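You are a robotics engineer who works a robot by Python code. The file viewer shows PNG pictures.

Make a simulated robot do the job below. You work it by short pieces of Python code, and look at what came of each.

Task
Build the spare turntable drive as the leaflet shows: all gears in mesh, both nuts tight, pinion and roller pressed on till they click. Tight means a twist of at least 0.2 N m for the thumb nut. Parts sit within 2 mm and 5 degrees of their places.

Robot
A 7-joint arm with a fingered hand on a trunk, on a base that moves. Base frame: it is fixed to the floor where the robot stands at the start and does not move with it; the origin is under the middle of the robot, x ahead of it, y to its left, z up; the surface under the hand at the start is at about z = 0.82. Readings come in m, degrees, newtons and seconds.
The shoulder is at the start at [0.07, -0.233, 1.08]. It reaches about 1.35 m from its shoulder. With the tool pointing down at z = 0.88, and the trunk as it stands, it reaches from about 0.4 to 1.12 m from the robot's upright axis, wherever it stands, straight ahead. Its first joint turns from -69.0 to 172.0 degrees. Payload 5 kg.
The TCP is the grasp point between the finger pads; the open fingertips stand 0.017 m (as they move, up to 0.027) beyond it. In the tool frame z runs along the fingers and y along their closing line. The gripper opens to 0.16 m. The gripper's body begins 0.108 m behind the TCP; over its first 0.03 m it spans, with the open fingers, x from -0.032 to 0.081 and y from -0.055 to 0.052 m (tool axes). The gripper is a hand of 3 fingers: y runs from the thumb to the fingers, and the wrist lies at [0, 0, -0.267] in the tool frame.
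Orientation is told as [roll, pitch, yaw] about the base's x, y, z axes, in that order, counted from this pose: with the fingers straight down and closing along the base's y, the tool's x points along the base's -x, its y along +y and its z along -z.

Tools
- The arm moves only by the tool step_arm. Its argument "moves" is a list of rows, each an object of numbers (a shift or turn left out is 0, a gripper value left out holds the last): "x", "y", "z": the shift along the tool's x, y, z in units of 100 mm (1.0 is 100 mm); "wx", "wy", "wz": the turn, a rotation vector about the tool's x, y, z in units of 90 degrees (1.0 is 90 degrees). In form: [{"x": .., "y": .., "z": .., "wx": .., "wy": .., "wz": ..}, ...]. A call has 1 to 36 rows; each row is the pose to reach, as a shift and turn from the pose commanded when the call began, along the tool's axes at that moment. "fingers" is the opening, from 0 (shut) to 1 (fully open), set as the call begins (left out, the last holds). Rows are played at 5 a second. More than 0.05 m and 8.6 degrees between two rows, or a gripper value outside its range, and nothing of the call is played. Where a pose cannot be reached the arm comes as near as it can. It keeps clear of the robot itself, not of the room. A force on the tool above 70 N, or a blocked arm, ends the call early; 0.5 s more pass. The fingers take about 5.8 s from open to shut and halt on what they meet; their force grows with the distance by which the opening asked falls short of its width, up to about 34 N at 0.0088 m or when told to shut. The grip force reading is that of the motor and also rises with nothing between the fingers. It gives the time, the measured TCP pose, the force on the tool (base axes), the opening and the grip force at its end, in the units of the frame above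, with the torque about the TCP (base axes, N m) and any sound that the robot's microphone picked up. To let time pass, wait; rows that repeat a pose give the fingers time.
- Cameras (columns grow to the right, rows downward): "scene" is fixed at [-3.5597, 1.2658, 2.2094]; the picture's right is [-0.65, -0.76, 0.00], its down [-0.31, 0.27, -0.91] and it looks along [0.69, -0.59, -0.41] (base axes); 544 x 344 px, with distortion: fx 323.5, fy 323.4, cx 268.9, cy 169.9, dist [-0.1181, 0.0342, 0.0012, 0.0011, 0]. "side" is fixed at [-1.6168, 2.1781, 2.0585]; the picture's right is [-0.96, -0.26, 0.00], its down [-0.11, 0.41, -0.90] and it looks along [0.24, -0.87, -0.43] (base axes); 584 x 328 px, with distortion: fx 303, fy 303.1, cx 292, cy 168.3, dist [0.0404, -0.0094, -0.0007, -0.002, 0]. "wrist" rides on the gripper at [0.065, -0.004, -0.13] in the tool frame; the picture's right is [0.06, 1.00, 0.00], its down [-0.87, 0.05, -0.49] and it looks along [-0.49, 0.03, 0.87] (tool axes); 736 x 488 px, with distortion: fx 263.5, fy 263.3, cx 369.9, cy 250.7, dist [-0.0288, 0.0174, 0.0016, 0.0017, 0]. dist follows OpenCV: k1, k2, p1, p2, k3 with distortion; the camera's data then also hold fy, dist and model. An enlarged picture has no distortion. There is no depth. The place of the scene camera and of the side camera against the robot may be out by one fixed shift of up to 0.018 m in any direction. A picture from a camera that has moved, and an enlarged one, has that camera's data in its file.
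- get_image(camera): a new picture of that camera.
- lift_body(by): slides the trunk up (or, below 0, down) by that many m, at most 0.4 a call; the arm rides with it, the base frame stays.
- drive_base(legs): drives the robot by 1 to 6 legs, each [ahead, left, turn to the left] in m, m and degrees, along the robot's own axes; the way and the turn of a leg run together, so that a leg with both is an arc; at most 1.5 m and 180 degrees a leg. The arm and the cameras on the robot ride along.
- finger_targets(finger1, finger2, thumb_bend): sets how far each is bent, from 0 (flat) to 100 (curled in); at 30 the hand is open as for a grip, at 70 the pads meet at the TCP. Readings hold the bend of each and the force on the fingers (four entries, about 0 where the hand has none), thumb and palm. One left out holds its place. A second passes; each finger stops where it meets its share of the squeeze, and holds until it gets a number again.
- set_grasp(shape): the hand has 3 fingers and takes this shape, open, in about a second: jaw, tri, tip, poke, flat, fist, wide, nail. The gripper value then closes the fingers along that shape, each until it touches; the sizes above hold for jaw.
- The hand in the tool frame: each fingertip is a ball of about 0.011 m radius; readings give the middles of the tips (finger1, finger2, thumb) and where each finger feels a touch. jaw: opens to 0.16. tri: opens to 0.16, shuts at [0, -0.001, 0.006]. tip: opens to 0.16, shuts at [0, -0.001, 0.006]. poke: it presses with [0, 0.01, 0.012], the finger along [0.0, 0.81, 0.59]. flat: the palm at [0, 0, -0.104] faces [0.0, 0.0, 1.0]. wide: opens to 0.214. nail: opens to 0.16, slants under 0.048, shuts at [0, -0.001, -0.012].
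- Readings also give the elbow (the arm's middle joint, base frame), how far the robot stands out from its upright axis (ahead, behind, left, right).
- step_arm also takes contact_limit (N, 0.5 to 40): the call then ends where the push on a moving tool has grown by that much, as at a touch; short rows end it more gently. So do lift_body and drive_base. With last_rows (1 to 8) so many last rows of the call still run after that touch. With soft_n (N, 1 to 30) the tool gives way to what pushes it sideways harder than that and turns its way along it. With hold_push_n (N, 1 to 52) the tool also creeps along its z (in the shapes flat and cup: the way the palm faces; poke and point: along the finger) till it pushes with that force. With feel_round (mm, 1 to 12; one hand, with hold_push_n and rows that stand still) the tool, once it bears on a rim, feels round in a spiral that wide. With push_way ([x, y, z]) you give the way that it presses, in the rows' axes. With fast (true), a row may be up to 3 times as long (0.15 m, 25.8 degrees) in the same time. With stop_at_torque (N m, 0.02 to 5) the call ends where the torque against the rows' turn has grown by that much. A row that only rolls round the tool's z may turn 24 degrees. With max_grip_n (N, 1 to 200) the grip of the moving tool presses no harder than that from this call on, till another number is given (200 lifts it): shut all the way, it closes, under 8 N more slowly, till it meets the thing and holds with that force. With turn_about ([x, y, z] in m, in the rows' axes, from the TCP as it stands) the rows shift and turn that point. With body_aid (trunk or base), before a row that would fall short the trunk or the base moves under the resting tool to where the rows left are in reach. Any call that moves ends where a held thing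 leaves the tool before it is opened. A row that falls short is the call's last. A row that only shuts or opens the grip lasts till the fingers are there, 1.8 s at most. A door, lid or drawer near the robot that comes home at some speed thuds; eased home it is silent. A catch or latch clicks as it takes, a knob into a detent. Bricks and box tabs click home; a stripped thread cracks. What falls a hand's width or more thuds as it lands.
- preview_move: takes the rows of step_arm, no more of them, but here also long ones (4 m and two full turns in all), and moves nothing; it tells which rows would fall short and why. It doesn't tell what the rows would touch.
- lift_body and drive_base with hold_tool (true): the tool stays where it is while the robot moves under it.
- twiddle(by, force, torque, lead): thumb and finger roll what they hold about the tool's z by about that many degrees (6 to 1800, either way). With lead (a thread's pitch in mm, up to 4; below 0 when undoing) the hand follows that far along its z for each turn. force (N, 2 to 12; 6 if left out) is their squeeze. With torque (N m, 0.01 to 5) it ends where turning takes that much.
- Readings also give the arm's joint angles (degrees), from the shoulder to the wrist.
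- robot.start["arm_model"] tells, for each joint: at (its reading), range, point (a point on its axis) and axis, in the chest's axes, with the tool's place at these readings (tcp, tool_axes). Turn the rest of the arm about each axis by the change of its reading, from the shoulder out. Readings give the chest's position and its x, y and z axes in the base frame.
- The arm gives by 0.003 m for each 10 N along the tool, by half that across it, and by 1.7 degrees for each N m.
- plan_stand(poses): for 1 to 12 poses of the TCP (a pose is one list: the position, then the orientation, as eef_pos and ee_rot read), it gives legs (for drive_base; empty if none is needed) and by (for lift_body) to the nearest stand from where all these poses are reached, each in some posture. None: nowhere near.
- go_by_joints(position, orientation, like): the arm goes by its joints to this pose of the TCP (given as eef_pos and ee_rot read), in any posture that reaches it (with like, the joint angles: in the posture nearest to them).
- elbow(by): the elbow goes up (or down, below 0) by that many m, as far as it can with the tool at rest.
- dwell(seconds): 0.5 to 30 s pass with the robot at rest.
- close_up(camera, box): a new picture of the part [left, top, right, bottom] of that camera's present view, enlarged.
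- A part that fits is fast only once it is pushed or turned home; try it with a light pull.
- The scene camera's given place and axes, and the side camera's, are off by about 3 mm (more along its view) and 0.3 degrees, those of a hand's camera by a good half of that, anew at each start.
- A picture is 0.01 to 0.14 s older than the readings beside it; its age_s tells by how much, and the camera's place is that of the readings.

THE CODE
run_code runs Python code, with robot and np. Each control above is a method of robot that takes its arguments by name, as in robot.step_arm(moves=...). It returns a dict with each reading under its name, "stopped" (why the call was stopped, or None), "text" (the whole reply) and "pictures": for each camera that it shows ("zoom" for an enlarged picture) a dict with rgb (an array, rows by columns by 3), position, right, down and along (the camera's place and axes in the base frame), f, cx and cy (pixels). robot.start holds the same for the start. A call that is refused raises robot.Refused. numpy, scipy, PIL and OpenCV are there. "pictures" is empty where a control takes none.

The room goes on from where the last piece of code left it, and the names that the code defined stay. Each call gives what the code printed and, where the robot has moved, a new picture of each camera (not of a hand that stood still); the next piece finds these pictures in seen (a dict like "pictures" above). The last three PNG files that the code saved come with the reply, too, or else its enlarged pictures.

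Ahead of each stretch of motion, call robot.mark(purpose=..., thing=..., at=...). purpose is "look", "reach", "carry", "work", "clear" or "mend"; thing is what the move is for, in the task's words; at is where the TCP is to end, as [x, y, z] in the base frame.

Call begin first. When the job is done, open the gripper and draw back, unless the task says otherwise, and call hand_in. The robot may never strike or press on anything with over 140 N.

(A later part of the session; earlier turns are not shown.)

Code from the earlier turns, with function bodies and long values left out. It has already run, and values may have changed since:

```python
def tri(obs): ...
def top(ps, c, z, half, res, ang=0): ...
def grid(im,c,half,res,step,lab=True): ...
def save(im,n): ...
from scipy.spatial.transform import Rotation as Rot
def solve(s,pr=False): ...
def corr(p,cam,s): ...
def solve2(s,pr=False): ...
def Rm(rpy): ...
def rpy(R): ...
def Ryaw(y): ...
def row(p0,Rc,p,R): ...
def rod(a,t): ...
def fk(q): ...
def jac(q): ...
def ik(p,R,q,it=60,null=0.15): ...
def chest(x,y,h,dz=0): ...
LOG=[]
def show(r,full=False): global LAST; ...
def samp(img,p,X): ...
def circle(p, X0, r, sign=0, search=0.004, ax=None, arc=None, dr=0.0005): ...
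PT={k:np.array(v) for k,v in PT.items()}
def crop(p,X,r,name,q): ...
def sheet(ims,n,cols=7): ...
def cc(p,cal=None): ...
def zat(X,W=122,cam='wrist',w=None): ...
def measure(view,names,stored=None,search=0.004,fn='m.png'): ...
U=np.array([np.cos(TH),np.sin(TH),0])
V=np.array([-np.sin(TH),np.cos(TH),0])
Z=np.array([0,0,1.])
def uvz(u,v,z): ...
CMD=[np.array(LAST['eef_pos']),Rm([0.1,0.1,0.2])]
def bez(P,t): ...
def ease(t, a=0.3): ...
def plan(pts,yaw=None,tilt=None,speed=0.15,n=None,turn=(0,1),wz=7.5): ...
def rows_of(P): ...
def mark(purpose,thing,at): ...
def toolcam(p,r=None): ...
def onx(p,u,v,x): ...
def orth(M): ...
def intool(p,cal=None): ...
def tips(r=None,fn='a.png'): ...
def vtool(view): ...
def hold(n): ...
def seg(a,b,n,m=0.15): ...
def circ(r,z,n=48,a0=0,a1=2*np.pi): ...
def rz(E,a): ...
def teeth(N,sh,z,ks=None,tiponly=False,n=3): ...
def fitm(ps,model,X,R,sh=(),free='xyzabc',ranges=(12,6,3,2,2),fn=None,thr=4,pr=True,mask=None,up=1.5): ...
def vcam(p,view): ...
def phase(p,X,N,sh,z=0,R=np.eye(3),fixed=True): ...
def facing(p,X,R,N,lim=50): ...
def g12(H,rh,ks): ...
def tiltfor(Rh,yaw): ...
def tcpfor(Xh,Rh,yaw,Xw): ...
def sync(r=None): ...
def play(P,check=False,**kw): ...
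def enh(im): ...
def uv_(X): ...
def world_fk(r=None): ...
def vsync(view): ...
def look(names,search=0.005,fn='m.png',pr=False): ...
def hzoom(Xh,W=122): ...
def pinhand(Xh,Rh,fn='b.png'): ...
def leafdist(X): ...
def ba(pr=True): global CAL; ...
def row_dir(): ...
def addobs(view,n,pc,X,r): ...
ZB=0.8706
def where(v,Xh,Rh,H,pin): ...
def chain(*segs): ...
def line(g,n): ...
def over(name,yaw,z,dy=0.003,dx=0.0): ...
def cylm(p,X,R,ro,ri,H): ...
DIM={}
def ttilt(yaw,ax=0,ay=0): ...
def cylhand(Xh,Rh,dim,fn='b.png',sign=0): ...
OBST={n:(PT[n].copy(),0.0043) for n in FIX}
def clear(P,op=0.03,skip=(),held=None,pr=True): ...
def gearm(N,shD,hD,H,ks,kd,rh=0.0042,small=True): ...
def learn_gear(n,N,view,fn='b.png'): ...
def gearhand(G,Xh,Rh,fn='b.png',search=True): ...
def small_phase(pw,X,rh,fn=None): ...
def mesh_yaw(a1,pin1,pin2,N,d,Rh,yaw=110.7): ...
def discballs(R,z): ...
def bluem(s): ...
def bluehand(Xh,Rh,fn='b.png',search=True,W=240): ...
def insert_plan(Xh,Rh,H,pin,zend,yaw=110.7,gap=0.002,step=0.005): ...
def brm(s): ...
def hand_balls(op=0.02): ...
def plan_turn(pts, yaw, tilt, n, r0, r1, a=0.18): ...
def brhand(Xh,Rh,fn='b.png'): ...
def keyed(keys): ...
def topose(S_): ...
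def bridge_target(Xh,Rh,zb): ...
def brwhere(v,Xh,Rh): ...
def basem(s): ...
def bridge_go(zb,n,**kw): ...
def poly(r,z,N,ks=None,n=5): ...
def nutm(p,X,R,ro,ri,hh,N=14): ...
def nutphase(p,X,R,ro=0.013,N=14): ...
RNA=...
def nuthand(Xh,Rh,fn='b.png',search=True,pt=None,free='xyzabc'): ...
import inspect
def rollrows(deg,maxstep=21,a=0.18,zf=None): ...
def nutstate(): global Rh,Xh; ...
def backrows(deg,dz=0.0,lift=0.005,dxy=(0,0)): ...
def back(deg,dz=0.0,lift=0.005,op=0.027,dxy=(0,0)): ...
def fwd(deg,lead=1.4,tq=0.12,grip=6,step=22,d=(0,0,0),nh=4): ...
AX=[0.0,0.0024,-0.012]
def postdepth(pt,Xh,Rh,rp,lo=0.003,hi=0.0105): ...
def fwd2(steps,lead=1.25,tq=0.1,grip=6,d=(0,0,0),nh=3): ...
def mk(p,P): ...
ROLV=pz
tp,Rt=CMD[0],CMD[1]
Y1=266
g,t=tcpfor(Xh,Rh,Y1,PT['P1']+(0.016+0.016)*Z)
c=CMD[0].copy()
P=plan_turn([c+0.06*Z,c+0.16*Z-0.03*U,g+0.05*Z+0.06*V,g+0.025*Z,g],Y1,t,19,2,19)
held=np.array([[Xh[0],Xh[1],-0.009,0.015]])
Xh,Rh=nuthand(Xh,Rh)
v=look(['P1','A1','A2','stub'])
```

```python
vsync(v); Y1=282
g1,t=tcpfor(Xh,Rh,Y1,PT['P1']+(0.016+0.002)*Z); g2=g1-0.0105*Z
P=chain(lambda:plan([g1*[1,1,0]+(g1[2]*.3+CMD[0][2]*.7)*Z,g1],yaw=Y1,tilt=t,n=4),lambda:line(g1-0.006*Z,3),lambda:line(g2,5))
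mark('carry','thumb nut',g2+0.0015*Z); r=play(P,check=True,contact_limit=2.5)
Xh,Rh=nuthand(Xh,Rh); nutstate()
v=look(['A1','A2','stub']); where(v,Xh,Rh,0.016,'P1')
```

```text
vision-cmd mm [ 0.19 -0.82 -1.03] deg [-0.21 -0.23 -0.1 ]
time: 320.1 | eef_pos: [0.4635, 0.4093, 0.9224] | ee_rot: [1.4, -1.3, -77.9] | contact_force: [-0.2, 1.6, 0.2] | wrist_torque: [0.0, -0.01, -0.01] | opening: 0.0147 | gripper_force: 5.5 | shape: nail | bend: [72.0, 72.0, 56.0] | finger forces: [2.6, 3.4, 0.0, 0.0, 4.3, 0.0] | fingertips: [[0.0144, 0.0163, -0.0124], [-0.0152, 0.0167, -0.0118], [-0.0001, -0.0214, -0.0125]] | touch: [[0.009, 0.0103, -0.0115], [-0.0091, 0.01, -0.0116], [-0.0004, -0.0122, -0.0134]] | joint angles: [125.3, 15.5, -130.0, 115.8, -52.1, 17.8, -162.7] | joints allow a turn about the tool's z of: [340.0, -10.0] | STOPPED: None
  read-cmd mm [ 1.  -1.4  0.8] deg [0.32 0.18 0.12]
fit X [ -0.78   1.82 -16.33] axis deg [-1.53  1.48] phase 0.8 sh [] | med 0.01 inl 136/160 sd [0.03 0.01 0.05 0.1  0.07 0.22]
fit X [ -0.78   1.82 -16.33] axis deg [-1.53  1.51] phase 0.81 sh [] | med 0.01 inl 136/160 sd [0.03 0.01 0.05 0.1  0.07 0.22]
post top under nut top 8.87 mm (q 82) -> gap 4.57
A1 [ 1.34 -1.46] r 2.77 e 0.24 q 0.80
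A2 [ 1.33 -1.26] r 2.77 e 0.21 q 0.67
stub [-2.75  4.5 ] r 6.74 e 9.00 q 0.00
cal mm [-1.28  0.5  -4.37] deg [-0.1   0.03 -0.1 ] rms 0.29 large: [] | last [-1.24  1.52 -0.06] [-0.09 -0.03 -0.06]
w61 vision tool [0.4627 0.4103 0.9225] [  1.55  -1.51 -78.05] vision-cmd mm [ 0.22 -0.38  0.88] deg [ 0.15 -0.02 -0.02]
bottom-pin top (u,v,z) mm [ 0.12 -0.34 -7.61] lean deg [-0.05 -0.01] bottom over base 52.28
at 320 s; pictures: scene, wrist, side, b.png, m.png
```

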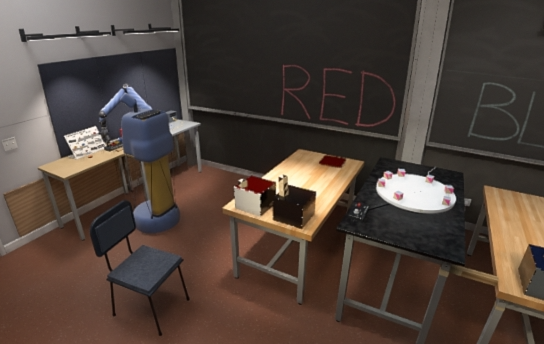

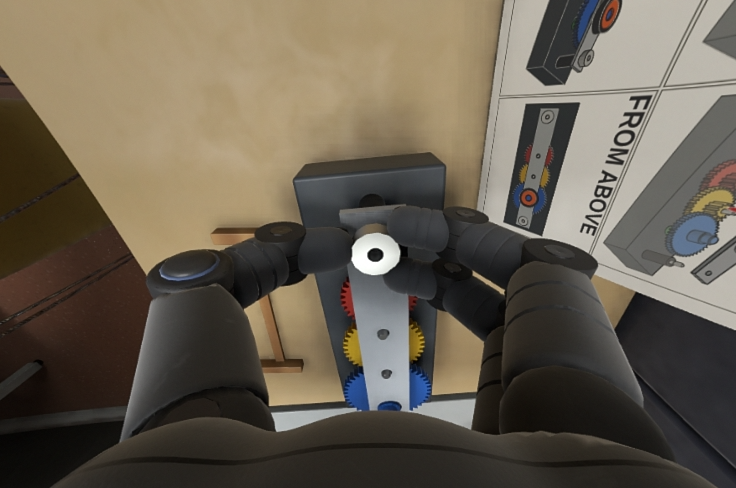

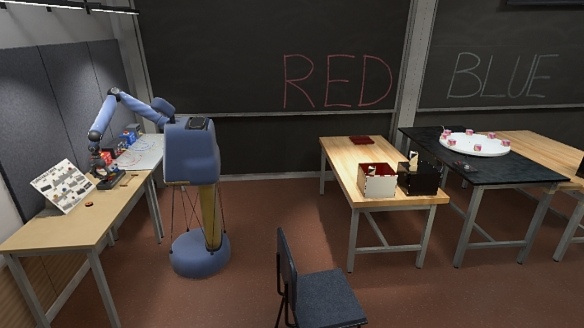

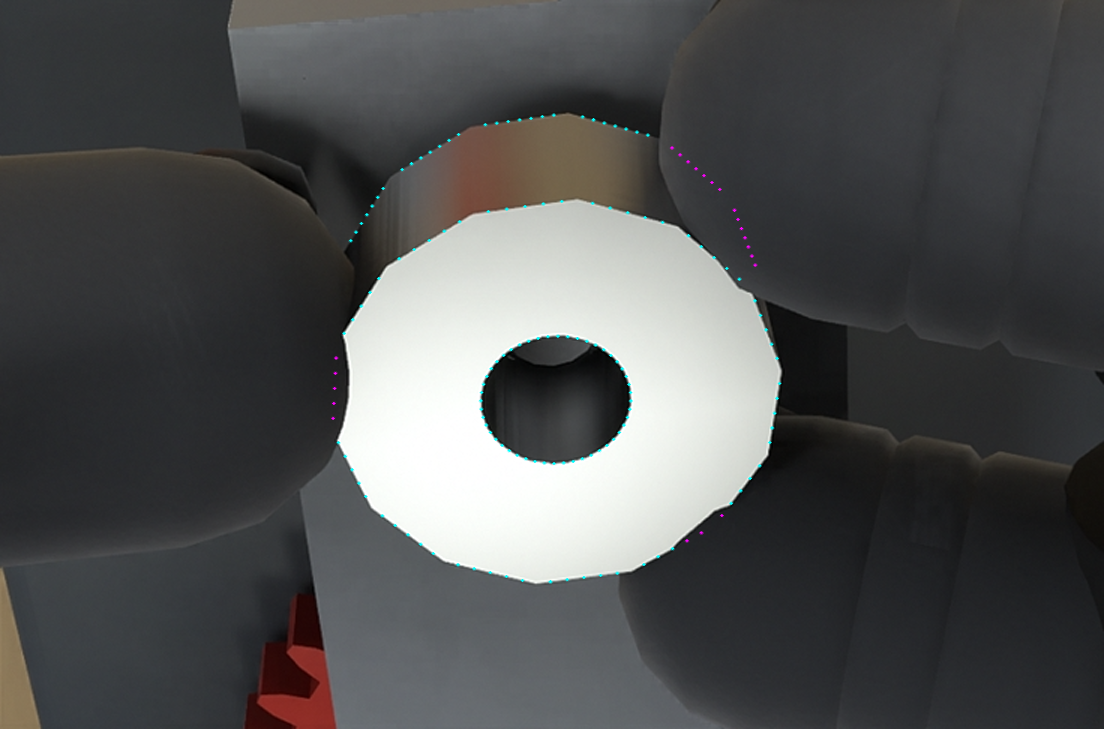

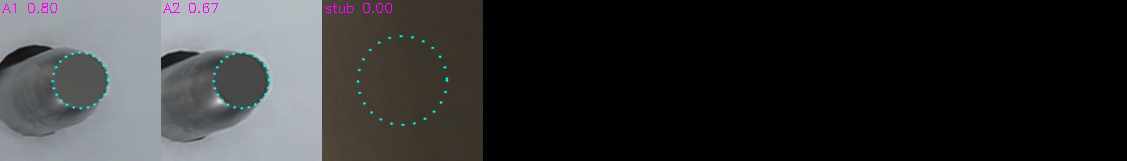

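```python
vsync(v)
clear([(CMD[0],Ryaw(y),y) for y in np.arange(282,-50,-5)],0.027,skip=('P1','sl1')+tuple('br%d'%i for i in range(12)))
a=-Rh[:,2]; print(a)
rows=[dict(wx=float(a[0]*r_['wz']),wy=float(a[1]*r_['wz']),wz=float(a[2]*r_['wz'])) for r_ in rollrows(328,20)]
t_=robot.preview_move(moves=rows)['text']; print(t_)
AX1=[float(x) for x in Xh+a*0.005]
if 'every row' in t_:
    mark('work','thumb nut',CMD[0]-0.001*Z)
    r=show(robot.step_arm(moves=rows,turn_about=AX1,hold_push_n=2,stop_at_torque=0.15)); sync(r); nutstate()
```

```text
vision-cmd mm [ 0.22 -0.38  0.88] deg [ 0.15 -0.02 -0.02]
clear mm [('A1', np.float64(27.7)), ('M', np.float64(32.3)), ('red', np.float64(42.8)), ('redD', np.float64(47.5))]
[ 0.0267 -0.0263  0.9993]
every row is in reach
fingertips at the last pose, as now bent (base frame): [[0.465, 0.432, 0.933], [0.486, 0.411, 0.933], [0.447, 0.394, 0.934]]
time: 325.7 | eef_pos: [0.4635, 0.4086, 0.9196] | ee_rot: [1.7, -1.3, -45.8] | contact_force: [-0.1, -3.5, 0.7] | wrist_torque: [0.02, 0.01, 0.01] | opening: 0.0142 | gripper_force: 5.5 | shape: nail | bend: [72.0, 72.0, 57.0] | finger forces: [2.2, 3.0, 0.0, 0.0, 5.3, 0.1] | fingertips: [[0.0148, 0.0161, -0.0126], [-0.0145, 0.016, -0.0129], [-0.0008, -0.0197, -0.0135]] | touch: [[0.0087, 0.0094, -0.0123], [-0.0074, 0.0102, -0.013], [-0.0009, -0.0115, -0.0126]] | joint angles: [101.4, 25.9, -97.8, 114.0, -83.9, 6.0, 158.8] | joints allow a turn about the tool's z of: [10.0, -330.0] | STOPPED: None
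fit X [ -0.51   2.19 -18.15] axis deg [-1.43  1.62] phase -17.65 sh [] | med 0.02 inl 129/160 sd [0.03 0.01 0.06 0.12 0.08 0.24]
post top under nut top 7.75 mm (q 78) -> gap 3.45
at 326 s; pictures: scene, wrist, side, b.png
```

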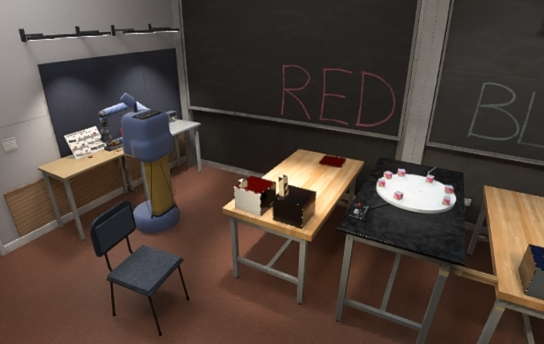

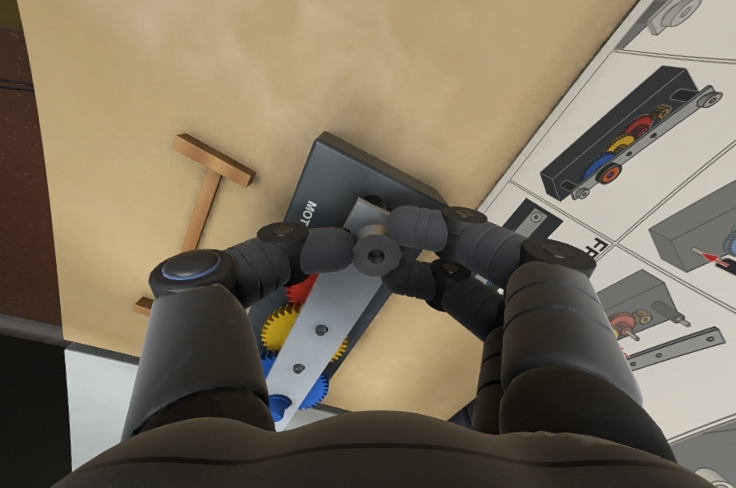

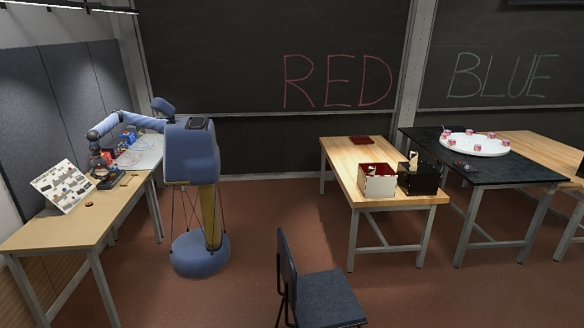

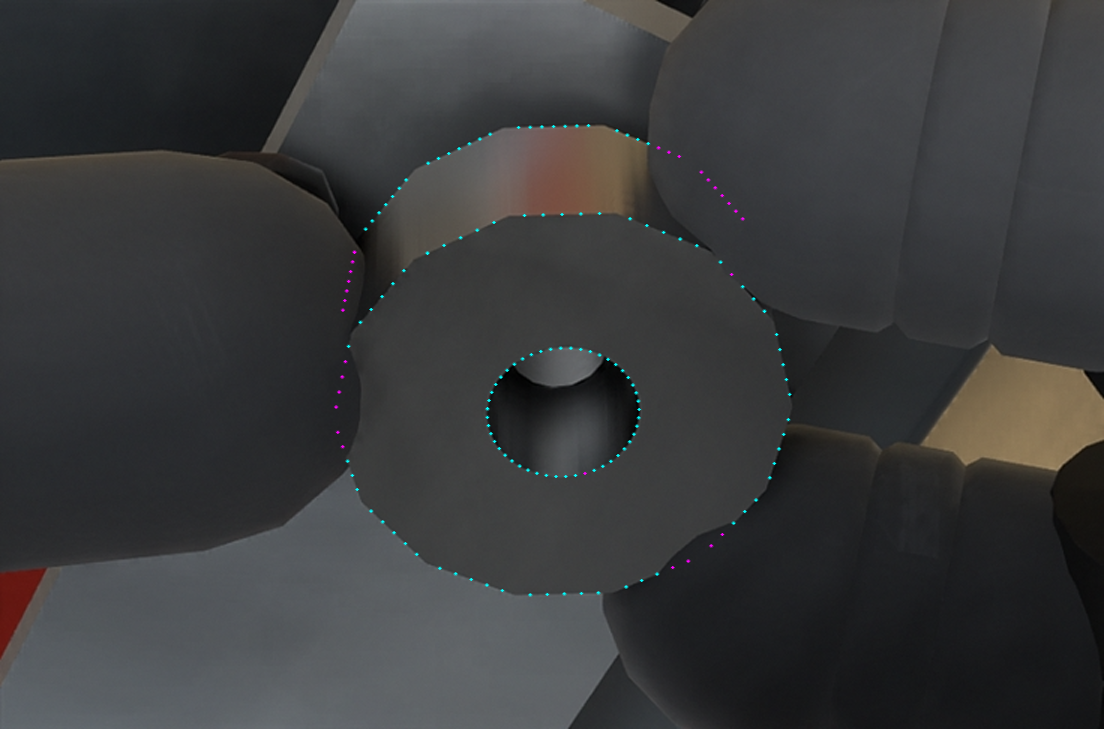

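```python
def back2(deg,dz,dxy,a,lift=0.002,op=0.027):
    w=np.cross([0,0,1],a); rows=backrows(deg,dz,max(lift,dz),dxy); out=[]
    for i,r_ in enumerate(rows):
        k=min(1,i/(len(rows)-3)); th=r_['wz']*np.pi/2
        rv=(Rot.from_rotvec(np.array(a)*th)*Rot.from_rotvec(w*k)).as_rotvec(); m=np.linalg.norm(rv)
        if m>1e-6 and rv[2]>0 and abs(th)>1: rv=rv/m*(m-2*np.pi)
        out.append(dict(r_,wx=float(rv[0]*2/np.pi),wy=float(rv[1]*2/np.pi),wz=float(rv[2]*2/np.pi)))
    t_=robot.preview_move(moves=out)['text']; assert 'every row' in t_,t_
    r=show(robot.step_arm(moves=out,turn_about=AX,fingers=op/0.16)); sync(r); return r
r=back2(325,-0.0156-Xh[2],(Xh[0]*.5,0),-Rh[:,2])
if not r['stopped']:
    Xh=np.array([0,0.0024,-0.0156]); Rh=np.diag([1.,-1,-1]); nutstate()
    d=Xh-[0,0.0024,-0.0156]; print(d)
    if np.abs(d).max()<0.0025:
        r=fwd(330,lead=1.25,d=d*0.5,nh=3); Xh=np.array([0,0.0024,-0.0155]); nutstate()
```

```text
time: 330.9 | eef_pos: [0.4626, 0.4107, 0.9211] | ee_rot: [-0.3, 0.3, -80.7] | contact_force: [-0.3, 0.0, -0.5] | wrist_torque: [-0.01, 0.03, 0.0] | opening: 0.027 | gripper_force: 0.2 | shape: nail | bend: [69.0, 68.0, 54.0] | finger forces: [0.0, 0.0, 0.0, 0.1, 0.0, 0.1] | fingertips: [[0.0147, 0.024, -0.0121], [-0.0144, 0.0252, -0.0111], [0.0006, -0.0258, -0.0128]] | joint angles: [125.0, 16.9, -130.2, 115.6, -50.5, 18.7, -160.5] | joints allow a turn about the tool's z of: [340.0, -10.0] | STOPPED: None
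fit X [ -0.73   2.47 -16.49] axis deg [ 0.25 -0.23] phase -1.33 sh [] | med 0.02 inl 159/160 sd [0.02 0.01 0.04 0.08 0.06 0.2 ]
post top under nut top 7.77 mm (q 81) -> gap 3.47
[-0.0007  0.0001 -0.0009]
time: 336.2 | eef_pos: [0.4634, 0.4088, 0.9207] | ee_rot: [-0.4, 0.2, -50.7] | contact_force: [-2.4, 0.7, 0.3] | wrist_torque: [-0.03, -0.01, 0.03] | opening: 0.0138 | gripper_force: 5.9 | shape: nail | bend: [73.0, 72.0, 56.0] | finger forces: [3.2, 2.6, 0.0, 0.0, 4.4, 0.0] | fingertips: [[0.0154, 0.0152, -0.0115], [-0.0152, 0.016, -0.0121], [0.0002, -0.021, -0.0131]] | touch: [[0.0093, 0.0087, -0.0122], [-0.0091, 0.0107, -0.0121], [-0.0002, -0.0115, -0.0142]] | joint angles: [110.7, 24.2, -110.3, 113.8, -72.0, 12.8, 164.2] | joints allow a turn about the tool's z of: [10.0, -340.0] | STOPPED: None
fit X [ -0.37   1.76 -16.29] axis deg [ 0.03 -0.28] phase 9.41 sh [] | med 0.03 inl 117/160 sd [0.03 0.01 0.06 0.12 0.09 0.25]
post top under nut top 6.70 mm (q 77) -> gap 2.40
at 336 s; pictures: scene, wrist, side, b.png
```

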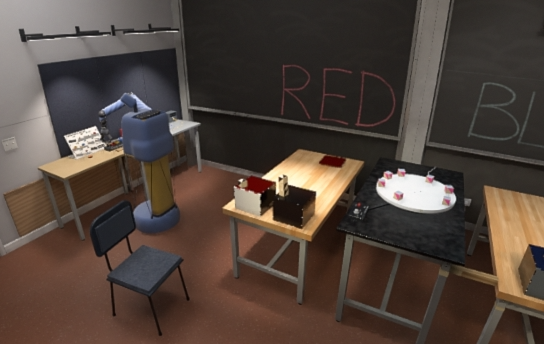

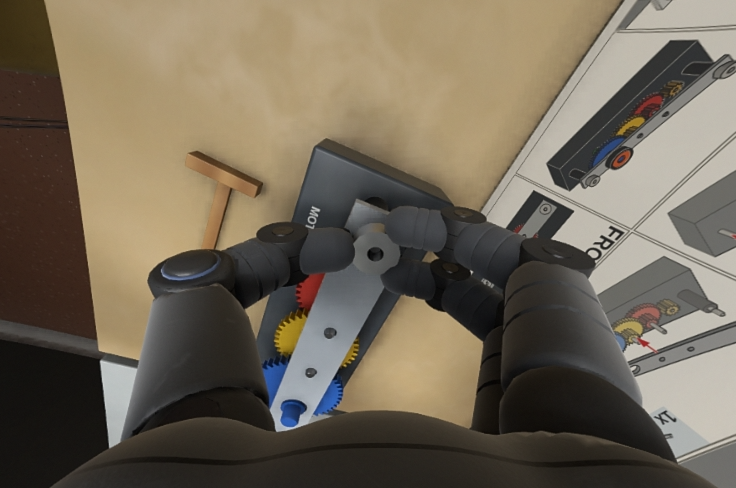

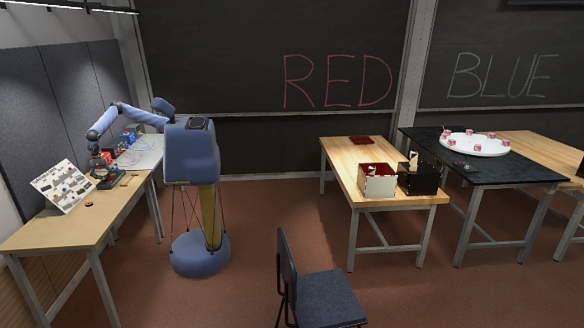

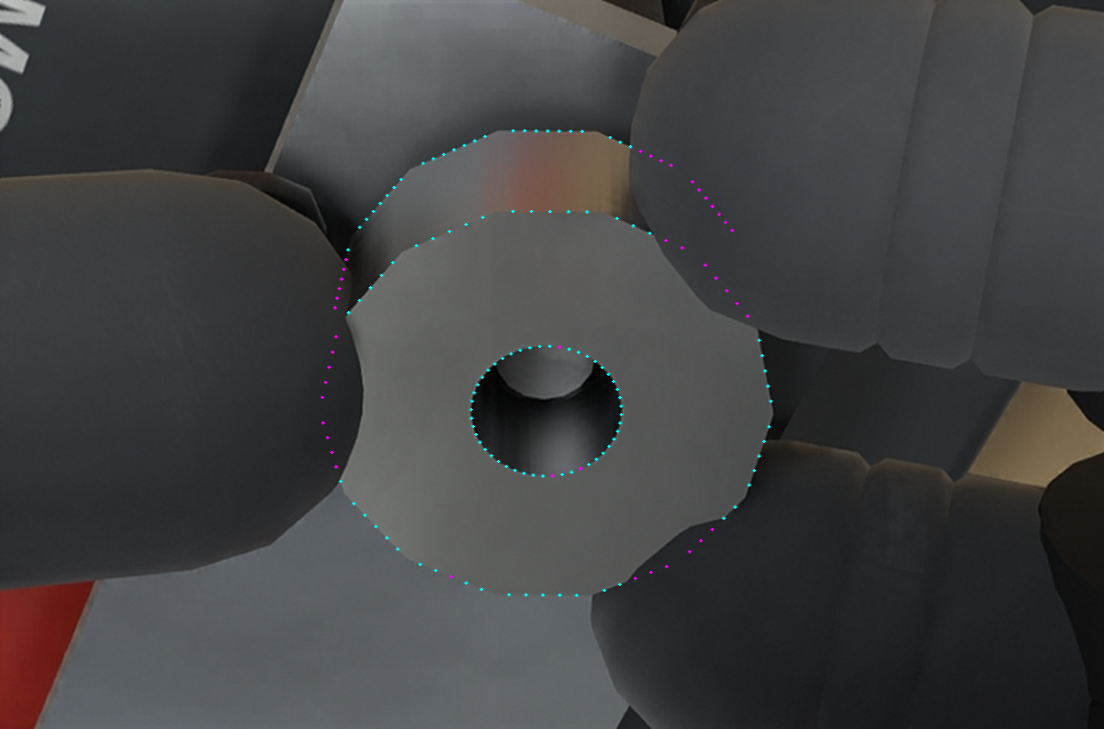

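```python
for i in range(2):
    dz=max(0,-0.0154-Xh[2]); r=back(332,dz=dz,lift=dz)
    if r['stopped']: break
    Xh=np.array([0,0.0024,-0.0154]); nutstate(); d=Xh-[0,0.0023,-0.0154]; print(d)
    if np.abs(d).max()>0.0025: break
    r=fwd(332,lead=1.2,d=d*0.5,nh=3); Xh=np.array([0,0.0024,-0.0155]); nutstate()
    if r['stopped']: break
```

```text
time: 341.5 | eef_pos: [0.4625, 0.4085, 0.9224] | ee_rot: [-0.4, 0.2, -78.7] | contact_force: [0.6, -0.4, 0.0] | wrist_torque: [0.03, -0.01, 0.01] | opening: 0.0257 | gripper_force: 0.1 | shape: nail | bend: [69.0, 69.0, 53.0] | finger forces: [0.0, 0.0, 0.0, 0.0, 0.0, 0.0] | fingertips: [[0.0146, 0.0237, -0.0115], [-0.0153, 0.0244, -0.0118], [0.0002, -0.026, -0.0126]] | joint angles: [127.9, 14.5, -134.4, 115.7, -45.5, 20.2, -161.4] | joints allow a turn about the tool's z of: [340.0, -10.0] | STOPPED: None
fit X [ -0.88   2.35 -14.79] axis deg [ 0.09 -0.32] phase 7.2 sh [] | med 0.01 inl 153/153 sd [0.02 0.01 0.05 0.09 0.07 0.2 ]
post top under nut top 6.70 mm (q 67) -> gap 2.40
[-0.0009  0.      0.0006]
time: 346.9 | eef_pos: [0.4626, 0.4082, 0.9194] | ee_rot: [-0.3, 0.3, -50.9] | contact_force: [0.1, 2.1, 0.1] | wrist_torque: [-0.03, 0.02, 0.04] | opening: 0.0146 | gripper_force: 5.7 | shape: nail | bend: [72.0, 72.0, 57.0] | finger forces: [4.1, 3.3, 0.1, 0.0, 4.0, 0.0] | fingertips: [[0.0149, 0.0162, -0.0118], [-0.0148, 0.0161, -0.0138], [0.0001, -0.02, -0.0135]] | touch: [[0.0096, 0.0111, -0.0126], [-0.009, 0.0089, -0.0126], [0.0009, -0.0104, -0.0139]] | joint angles: [111.2, 24.3, -110.9, 114.1, -71.3, 12.9, 164.6] | joints allow a turn about the tool's z of: [10.0, -340.0] | STOPPED: None
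fit X [ -0.01   2.38 -15.03] axis deg [ 0.21 -0.14] phase 11.79 sh [] | med 0.02 inl 116/160 sd [0.03 0.01 0.06 0.12 0.09 0.25]
post top under nut top 5.60 mm (q 72) -> gap 1.30
time: 352.2 | eef_pos: [0.4632, 0.4096, 0.9191] | ee_rot: [-0.2, 0.2, -78.6] | contact_force: [0.7, -0.2, 0.1] | wrist_torque: [-0.03, 0.04, -0.01] | opening: 0.0275 | gripper_force: 0.0 | shape: nail | bend: [68.0, 68.0, 54.0] | finger forces: [0.0, 0.0, 0.0, 0.0, 0.0, 0.1] | fingertips: [[0.0153, 0.0242, -0.0127], [-0.0143, 0.0247, -0.0115], [-0.001, -0.024, -0.0135]] | joint angles: [127.9, 14.3, -134.8, 115.8, -45.0, 19.8, -161.2] | joints allow a turn about the tool's z of: [340.0, -10.0] | STOPPED: None
fit X [ -0.41   2.07 -15.07] axis deg [ 0.14 -0.13] phase 9.8 sh [] | med 0.04 inl 156/160 sd [0.02 0.01 0.05 0.09 0.07 0.2 ]
post top under nut top 5.62 mm (q 55) -> gap 1.32
[-0.0004 -0.0002  0.0003]
time: 357.6 | eef_pos: [0.4636, 0.4084, 0.918] | ee_rot: [-0.1, 0.2, -50.6] | contact_force: [-0.6, 2.6, -0.6] | wrist_torque: [-0.05, -0.03, 0.03] | opening: 0.0136 | gripper_force: 6.3 | shape: nail | bend: [72.0, 72.0, 56.0] | finger forces: [3.8, 3.1, 0.0, 0.1, 3.4, 0.1] | fingertips: [[0.015, 0.0157, -0.0117], [-0.0156, 0.016, -0.0128], [-0.0001, -0.0201, -0.0134]] | touch: [[0.0092, 0.0102, -0.0125], [-0.0089, 0.0096, -0.0116], [0.0005, -0.0103, -0.0144]] | joint angles: [110.9, 24.3, -110.6, 114.2, -71.5, 12.4, 164.4] | joints allow a turn about the tool's z of: [10.0, -340.0] | STOPPED: None
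fit X [ -0.31   2.31 -15.63] axis deg [ 0.05 -0.07] phase 20.5 sh [] | med 0.04 inl 112/160 sd [0.03 0.01 0.06 0.12 0.09 0.27]
post top under nut top 4.52 mm (q 70) -> gap 0.22
at 358 s; pictures: scene, wrist, side, b.png
```

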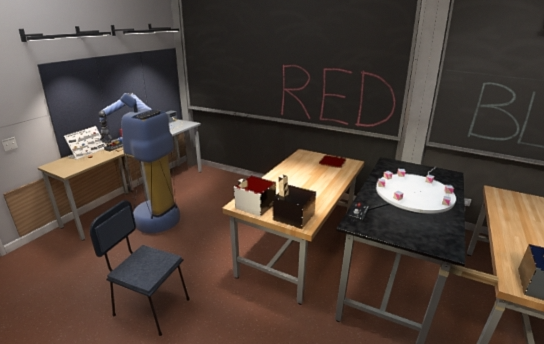

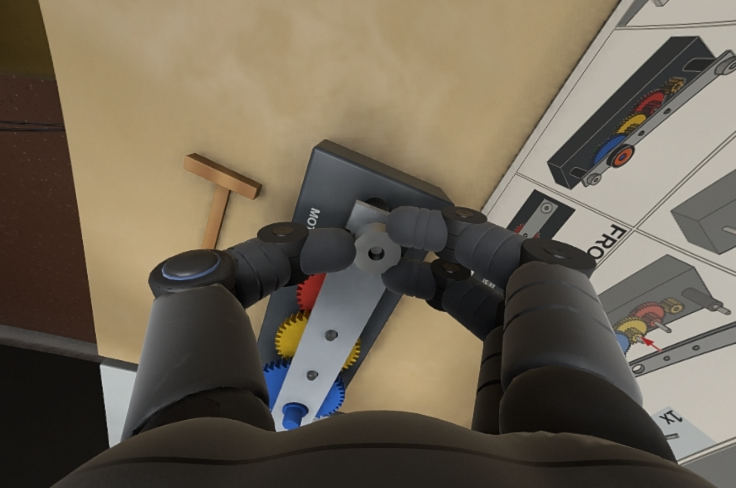

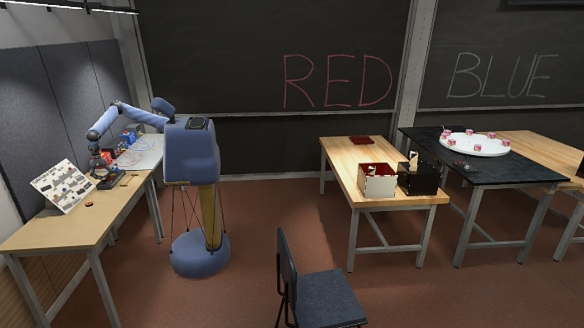

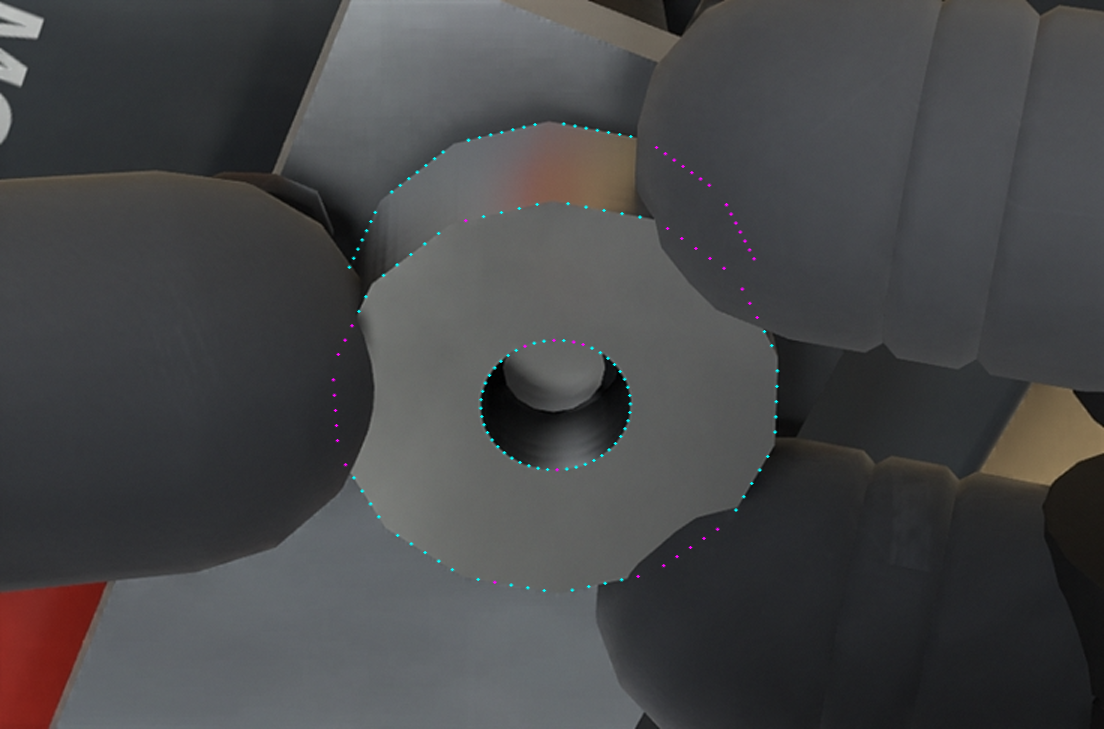

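```python
dz=max(0,-0.0150-Xh[2]); r=back(332,dz=dz,lift=dz)
if not r['stopped']:
    Xh=np.array([0,0.0024,-0.0152]); nutstate(); d=Xh-[0.0002,0.0022,-0.0150]; print(d)
    if np.abs(d).max()<0.0025:
        st=[4,12]+[21]*8+[17,12,8]+[5]*20; print(sum(st),len(st))
        r=fwd2(st,d=d*0.5,grip=24,tq=0.36,nh=3,lead=1.1); Xh=np.array([0,0.0024,-0.0153]); nutstate()
```

```text
time: 363.0 | eef_pos: [0.4624, 0.4079, 0.92] | ee_rot: [-0.3, -0.2, -78.4] | contact_force: [0.4, -1.2, 0.0] | wrist_torque: [0.0, 0.01, -0.01] | opening: 0.0267 | gripper_force: 0.0 | shape: nail | bend: [68.0, 68.0, 53.0] | finger forces: [0.0, 0.0, 0.0, 0.0, 0.1, 0.0] | fingertips: [[0.0154, 0.0237, -0.0124], [-0.0147, 0.0241, -0.0111], [0.0004, -0.0254, -0.013]] | joint angles: [126.4, 15.5, -132.4, 115.6, -48.2, 19.3, -162.2] | joints allow a turn about the tool's z of: [340.0, -10.0] | STOPPED: None
fit X [  0.27   2.66 -14.48] axis deg [-0.2  -0.19] phase 18.36 sh [] | med 0.02 inl 159/160 sd [0.02 0.01 0.04 0.08 0.07 0.2 ]
post top under nut top 4.55 mm (q 54) -> gap 0.25
[0.0001 0.0005 0.0005]
321 33
time: 372.1 | eef_pos: [0.4646, 0.4076, 0.9171] | ee_rot: [0.4, 0.0, -5.3] | contact_force: [-2.6, 0.4, 0.7] | wrist_torque: [0.02, -0.04, 0.27] | opening: 0.0125 | gripper_force: 23.9 | shape: nail | bend: [73.0, 72.0, 57.0] | finger forces: [18.1, 12.7, 0.0, 0.0, 22.8, 0.0] | fingertips: [[0.0144, 0.0142, -0.0123], [-0.0153, 0.0159, -0.0117], [-0.0009, -0.0185, -0.0137]] | touch: [[0.0092, 0.0086, -0.0139], [-0.0106, 0.0099, -0.0128], [0.001, -0.0091, -0.014]] | joint angles: [111.1, 24.3, -111.1, 114.3, -71.0, 12.2, 119.2] | joints allow a turn about the tool's z of: [50.0, -300.0] | stopped in row 30: the torque grew by the amount asked; the commanded pose is now the measured one | STOPPED: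 stopped in row 30: the torque grew by the amount asked; the commanded pose is now the measured one
fit X [ -1.08   2.93 -15.64] axis deg [-0.08  0.46] phase 20.58 sh [] | med 0.02 inl 100/160 sd [0.04 0.01 0.07 0.15 0.1  0.3 ]
post top under nut top 3.62 mm (q 72) -> gap -0.67
at 372 s; pictures: scene, wrist, side, b.png
```

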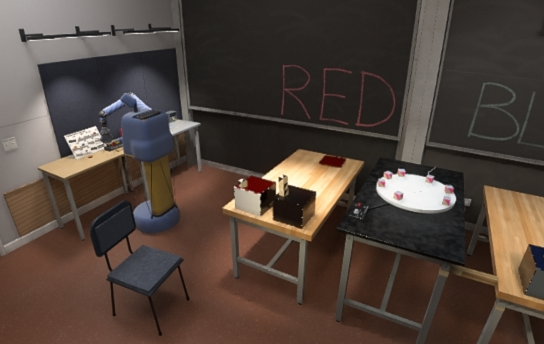

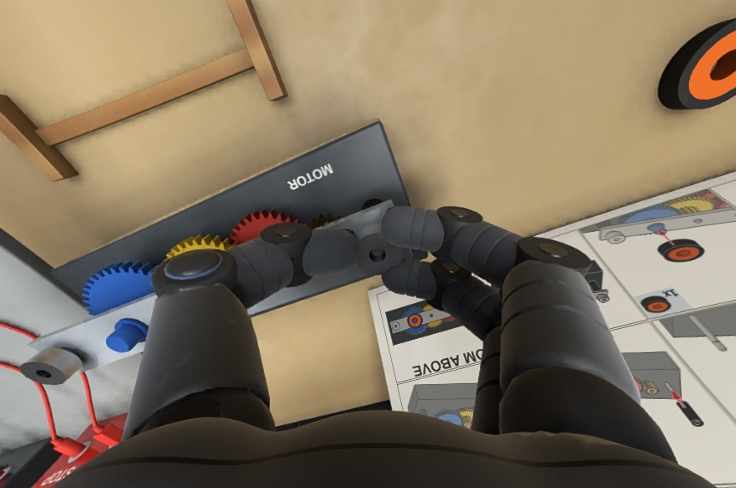

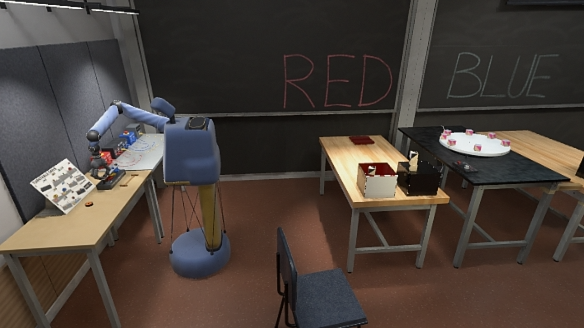

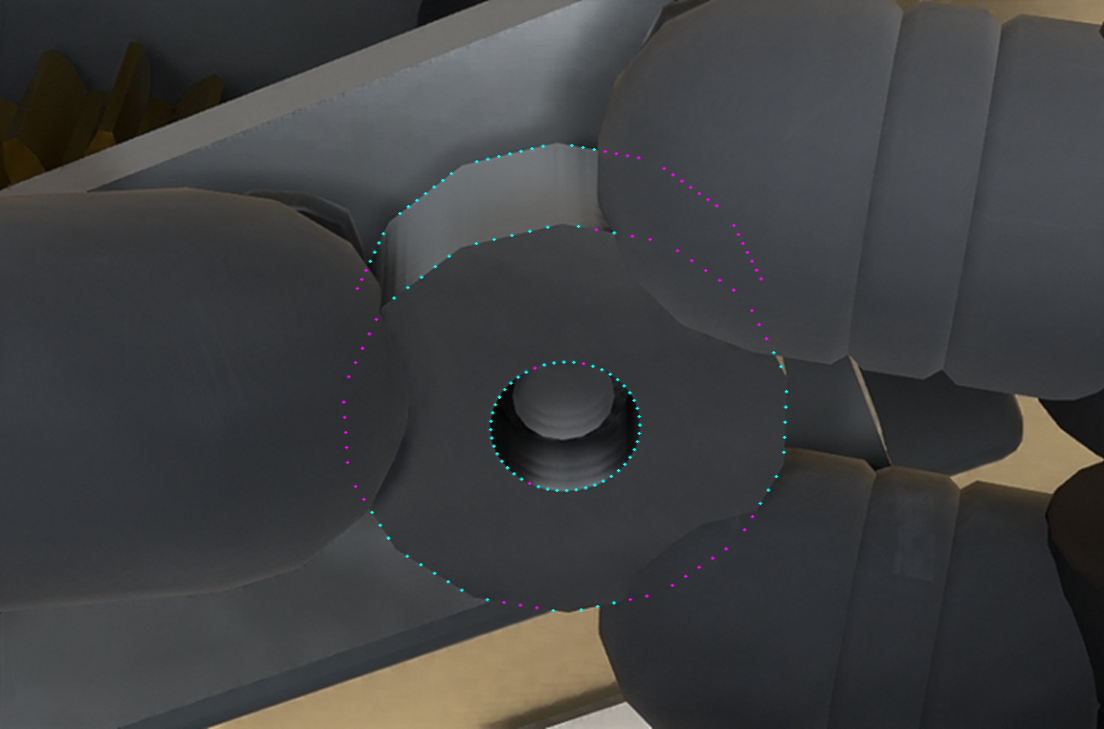

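```python
seen_=set()
for L in LOG:
    if L.get('shape')=='nail' and L['opening']>0.033:
        k=round(L['opening'],3)
        if k not in seen_: seen_.add(k); print(L['opening'],L['fingertips'])
# roller dimensions
pc=vcam(ROLV,'w58') if len(inspect.signature(vcam).parameters)==2 and list(inspect.signature(vcam).parameters)[0]!='view' else None
v=look(['stub','roller']); vsync(v); where(v,Xh,Rh,0.016,'P1')
```

```text
0.1597 [[0.0152, 0.0872, 0.0074], [-0.0152, 0.0836, 0.0091], [-0.0002, -0.0859, 0.009]]
0.0397 [[0.0153, 0.0316, -0.011], [-0.0155, 0.0306, -0.0105], [-0.0004, -0.0315, -0.0131]]
0.035 [[0.0149, 0.0278, -0.0109], [-0.0151, 0.0283, -0.0116], [-0.0006, -0.0296, -0.0131]]
0.0424 [[0.0146, 0.0332, -0.0112], [-0.0144, 0.0322, -0.0118], [-0.0002, -0.0343, -0.0132]]
0.034 [[0.0152, 0.0276, -0.012], [-0.0152, 0.0269, -0.0127], [-0.0004, -0.0283, -0.014]]
0.0472 [[0.0147, 0.0342, -0.0113], [-0.015, 0.0322, -0.0108], [-0.0002, -0.0354, -0.0136]]
0.0332 [[0.0145, 0.027, -0.0123], [-0.0145, 0.0268, -0.0126], [-0.0001, -0.0281, -0.013]]
stub [ 2.91 -2.4 ] r 6.83 e 0.23 q 0.63
roller [1.61 0.96] r 8.24 e 0.09 q 1.00
cal mm [-1.28  0.5  -4.37] deg [-0.1   0.03 -0.1 ] rms 0.29 large: [] | last [-1.39  0.25 -1.28] [0.04 0.04 0.05]
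w62 vision tool [0.4628 0.4078 0.9184] [ 0.35  0.09 -5.38] vision-cmd mm [-1.76  0.16  1.28] deg [-0.04  0.09 -0.08]
vision-cmd mm [-1.76  0.16  1.28] deg [-0.04  0.09 -0.08]
bottom-pin top (u,v,z) mm [  0.16  -0.11 -12.47] lean deg [0.2  0.03] bottom over base 47.44
at 372 s; pictures: m.png
```

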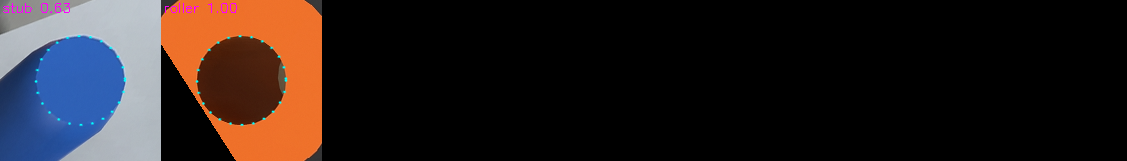

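```python
pc=vcam(ROLV,'w58')
def rolm(p,X,R,ro,rm,ri,H): return np.vstack([cylm(p,X,R,ro,ri,H),circ(rm,0,60)])
X_,R_,s_,_=fitm(pc,lambda s:rolm(pc,PT['roller'],np.eye(3),*(s/1000)),PT['roller'],np.eye(3),sh=[25,19,8.18,14],free='xy',fn='a.png')
DIM['roller']=s_/1000
OBST['nutA']=(PT['P1']*[1,1,0]+(ZB+0.064)*Z,0.013)
YR=-25; g=over('roller',YR,0.843,0.0016); c=CMD[0].copy()
P=chain(lambda:hold(2),lambda:plan_turn([c+0.06*Z,c+0.06*Z+0.01*V,g+0.11*Z-0.03*V,g+0.05*Z,g],YR,ttilt(YR,-1.0),15,2,14))
clear(P[5:],0.047,skip=('nutA','P1','sl1')+tuple('br%d'%i for i in range(0,6)))
print([ (uv_(p[0])).round(3).tolist() for p in P])
print(robot.preview_move(moves=rows_of(P))['text'])
```

```text
fit X [381.04 648.38 834.61] axis deg [0. 0.] phase 0.0 sh [24.93 18.91  8.19 13.92] | med 0.25 inl 219/236 sd [0.01 0.01 0.01 0.02 0.01 0.05]
max turn/row 1.9853355794803988
clear mm [('roller', np.float64(11.5)), ('br6', np.float64(20.8)), ('br7', np.float64(26.6)), ('br8', np.float64(32.5))]
[[0.576, 0.22, 0.918], [0.576, 0.22, 0.918], [0.576, 0.22, 0.92], [0.576, 0.22, 0.929], [0.576, 0.224, 0.947], [0.577, 0.247, 0.961], [0.578, 0.279, 0.962], [0.579, 0.31, 0.958], [0.58, 0.341, 0.951], [0.58, 0.371, 0.941], [0.581, 0.4, 0.93], [0.582, 0.428, 0.914], [0.582, 0.452, 0.894], [0.583, 0.467, 0.871], [0.583, 0.472, 0.853], [0.583, 0.473, 0.845], [0.583, 0.473, 0.843]]
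every row is in reach
fingertips at the last pose, as now bent (base frame): [[0.375, 0.665, 0.855], [0.403, 0.654, 0.854], [0.374, 0.629, 0.855]]
at 372 s; pictures: scene, wrist, side, a.png
```

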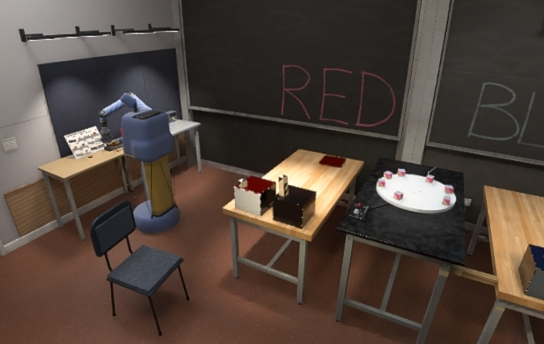

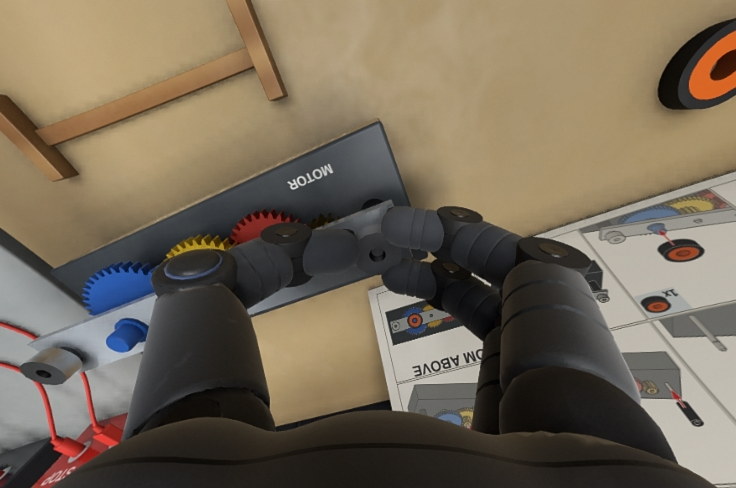

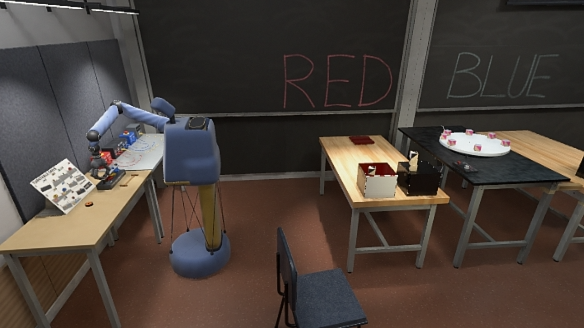

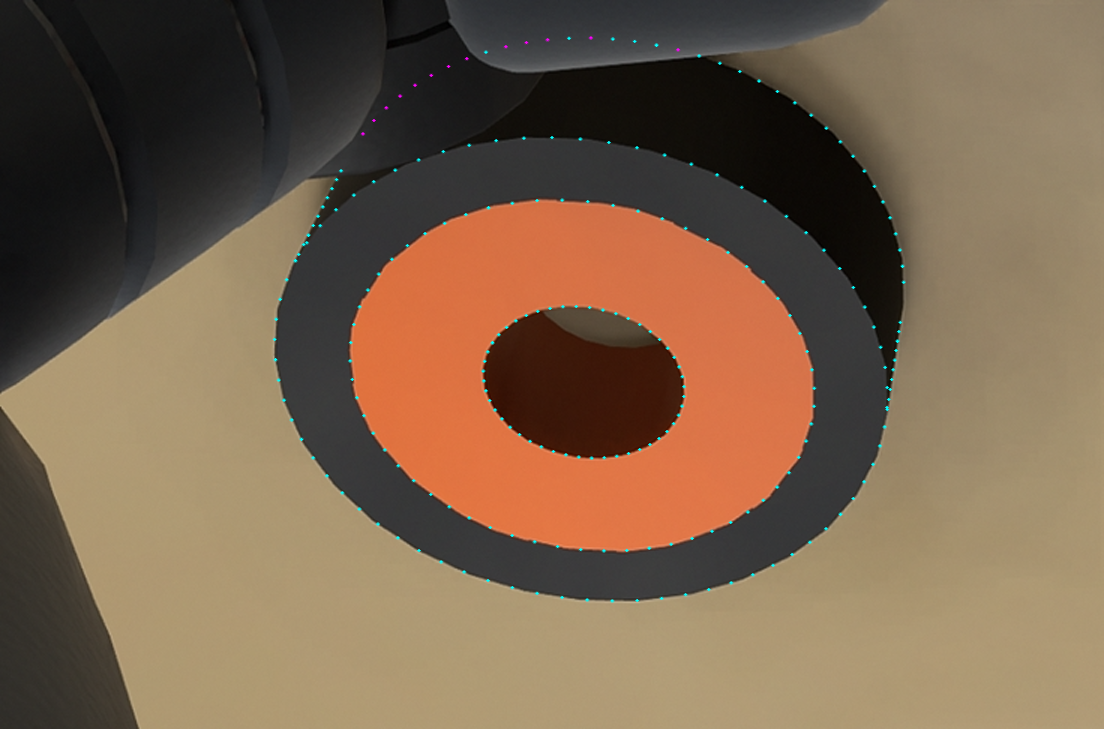

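```python
mark('reach','roller',g); r=play(P,fingers=0.047/0.16)
v=look(['roller']); vsync(v)
def rolhand(Xh,Rh,fn='b.png',search=True):
    pt=hzoom(Xh+[0,0,0.004],190)
    if search: Xh,_,_,_=circle(pt,Xh,0.00818,0,0.003)
    for rg in((10,6,3,2),(4,2,2)):
        E=rolm(pt,Xh,Rh,*DIM['roller']); Xh,Rh=fitm(pt,lambda s:E,Xh,Rh,free='xyzab',ranges=rg,fn=fn,thr=3,pr=len(rg)==3)[:2]
    return Xh,Rh
Xh,Rh=rolhand(CMD[1].T@(PT['roller']-CMD[0]),CMD[1].T)
```

```text
time: 376.7 | eef_pos: [0.3826, 0.646, 0.8415] | ee_rot: [0.9, 0.0, -25.1] | contact_force: [0.8, -0.3, -0.2] | wrist_torque: [0.02, 0.01, -0.02] | opening: 0.0484 | gripper_force: 0.0 | shape: nail | bend: [62.0, 62.0, 46.0] | finger forces: [0.0, 0.0, 0.0, 0.0, 0.0, 0.0] | fingertips: [[0.0153, 0.034, -0.0105], [-0.0149, 0.0336, -0.0123], [0.0001, -0.0359, -0.0131]] | joint angles: [104.2, -1.5, -111.5, 92.0, -67.2, 12.4, 143.9] | joints allow a turn about the tool's z of: [30.0, -220.0] | STOPPED: None
  read-cmd mm [ 2.3 -0.9 -1.5] deg [-0.09  0.04 -0.1 ]
roller [1.24 0.01] r 8.19 e 0.23 q 1.00
cal mm [-1.28  0.5  -4.37] deg [-0.1   0.03 -0.1 ] rms 0.29 large: [] | last [-1.07 -0.08 -0.22] [-0.  0.  0.]
w63 vision tool [0.3811 0.6466 0.8424] [  0.94  -0.09 -25.15] vision-cmd mm [ 0.77 -0.35 -0.63] deg [-0.09 -0.06 -0.15]
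vision-cmd mm [ 0.77 -0.35 -0.63] deg [-0.09 -0.06 -0.15]
fit X [0.63 1.42 8.17] axis deg [-0.09  0.96] phase 154.86 sh [] | med 0.25 inl 231/236 sd [0.02 0.01 0.06 0.11 0.08]
at 377 s; pictures: scene, wrist, side, m.png, b.png
```

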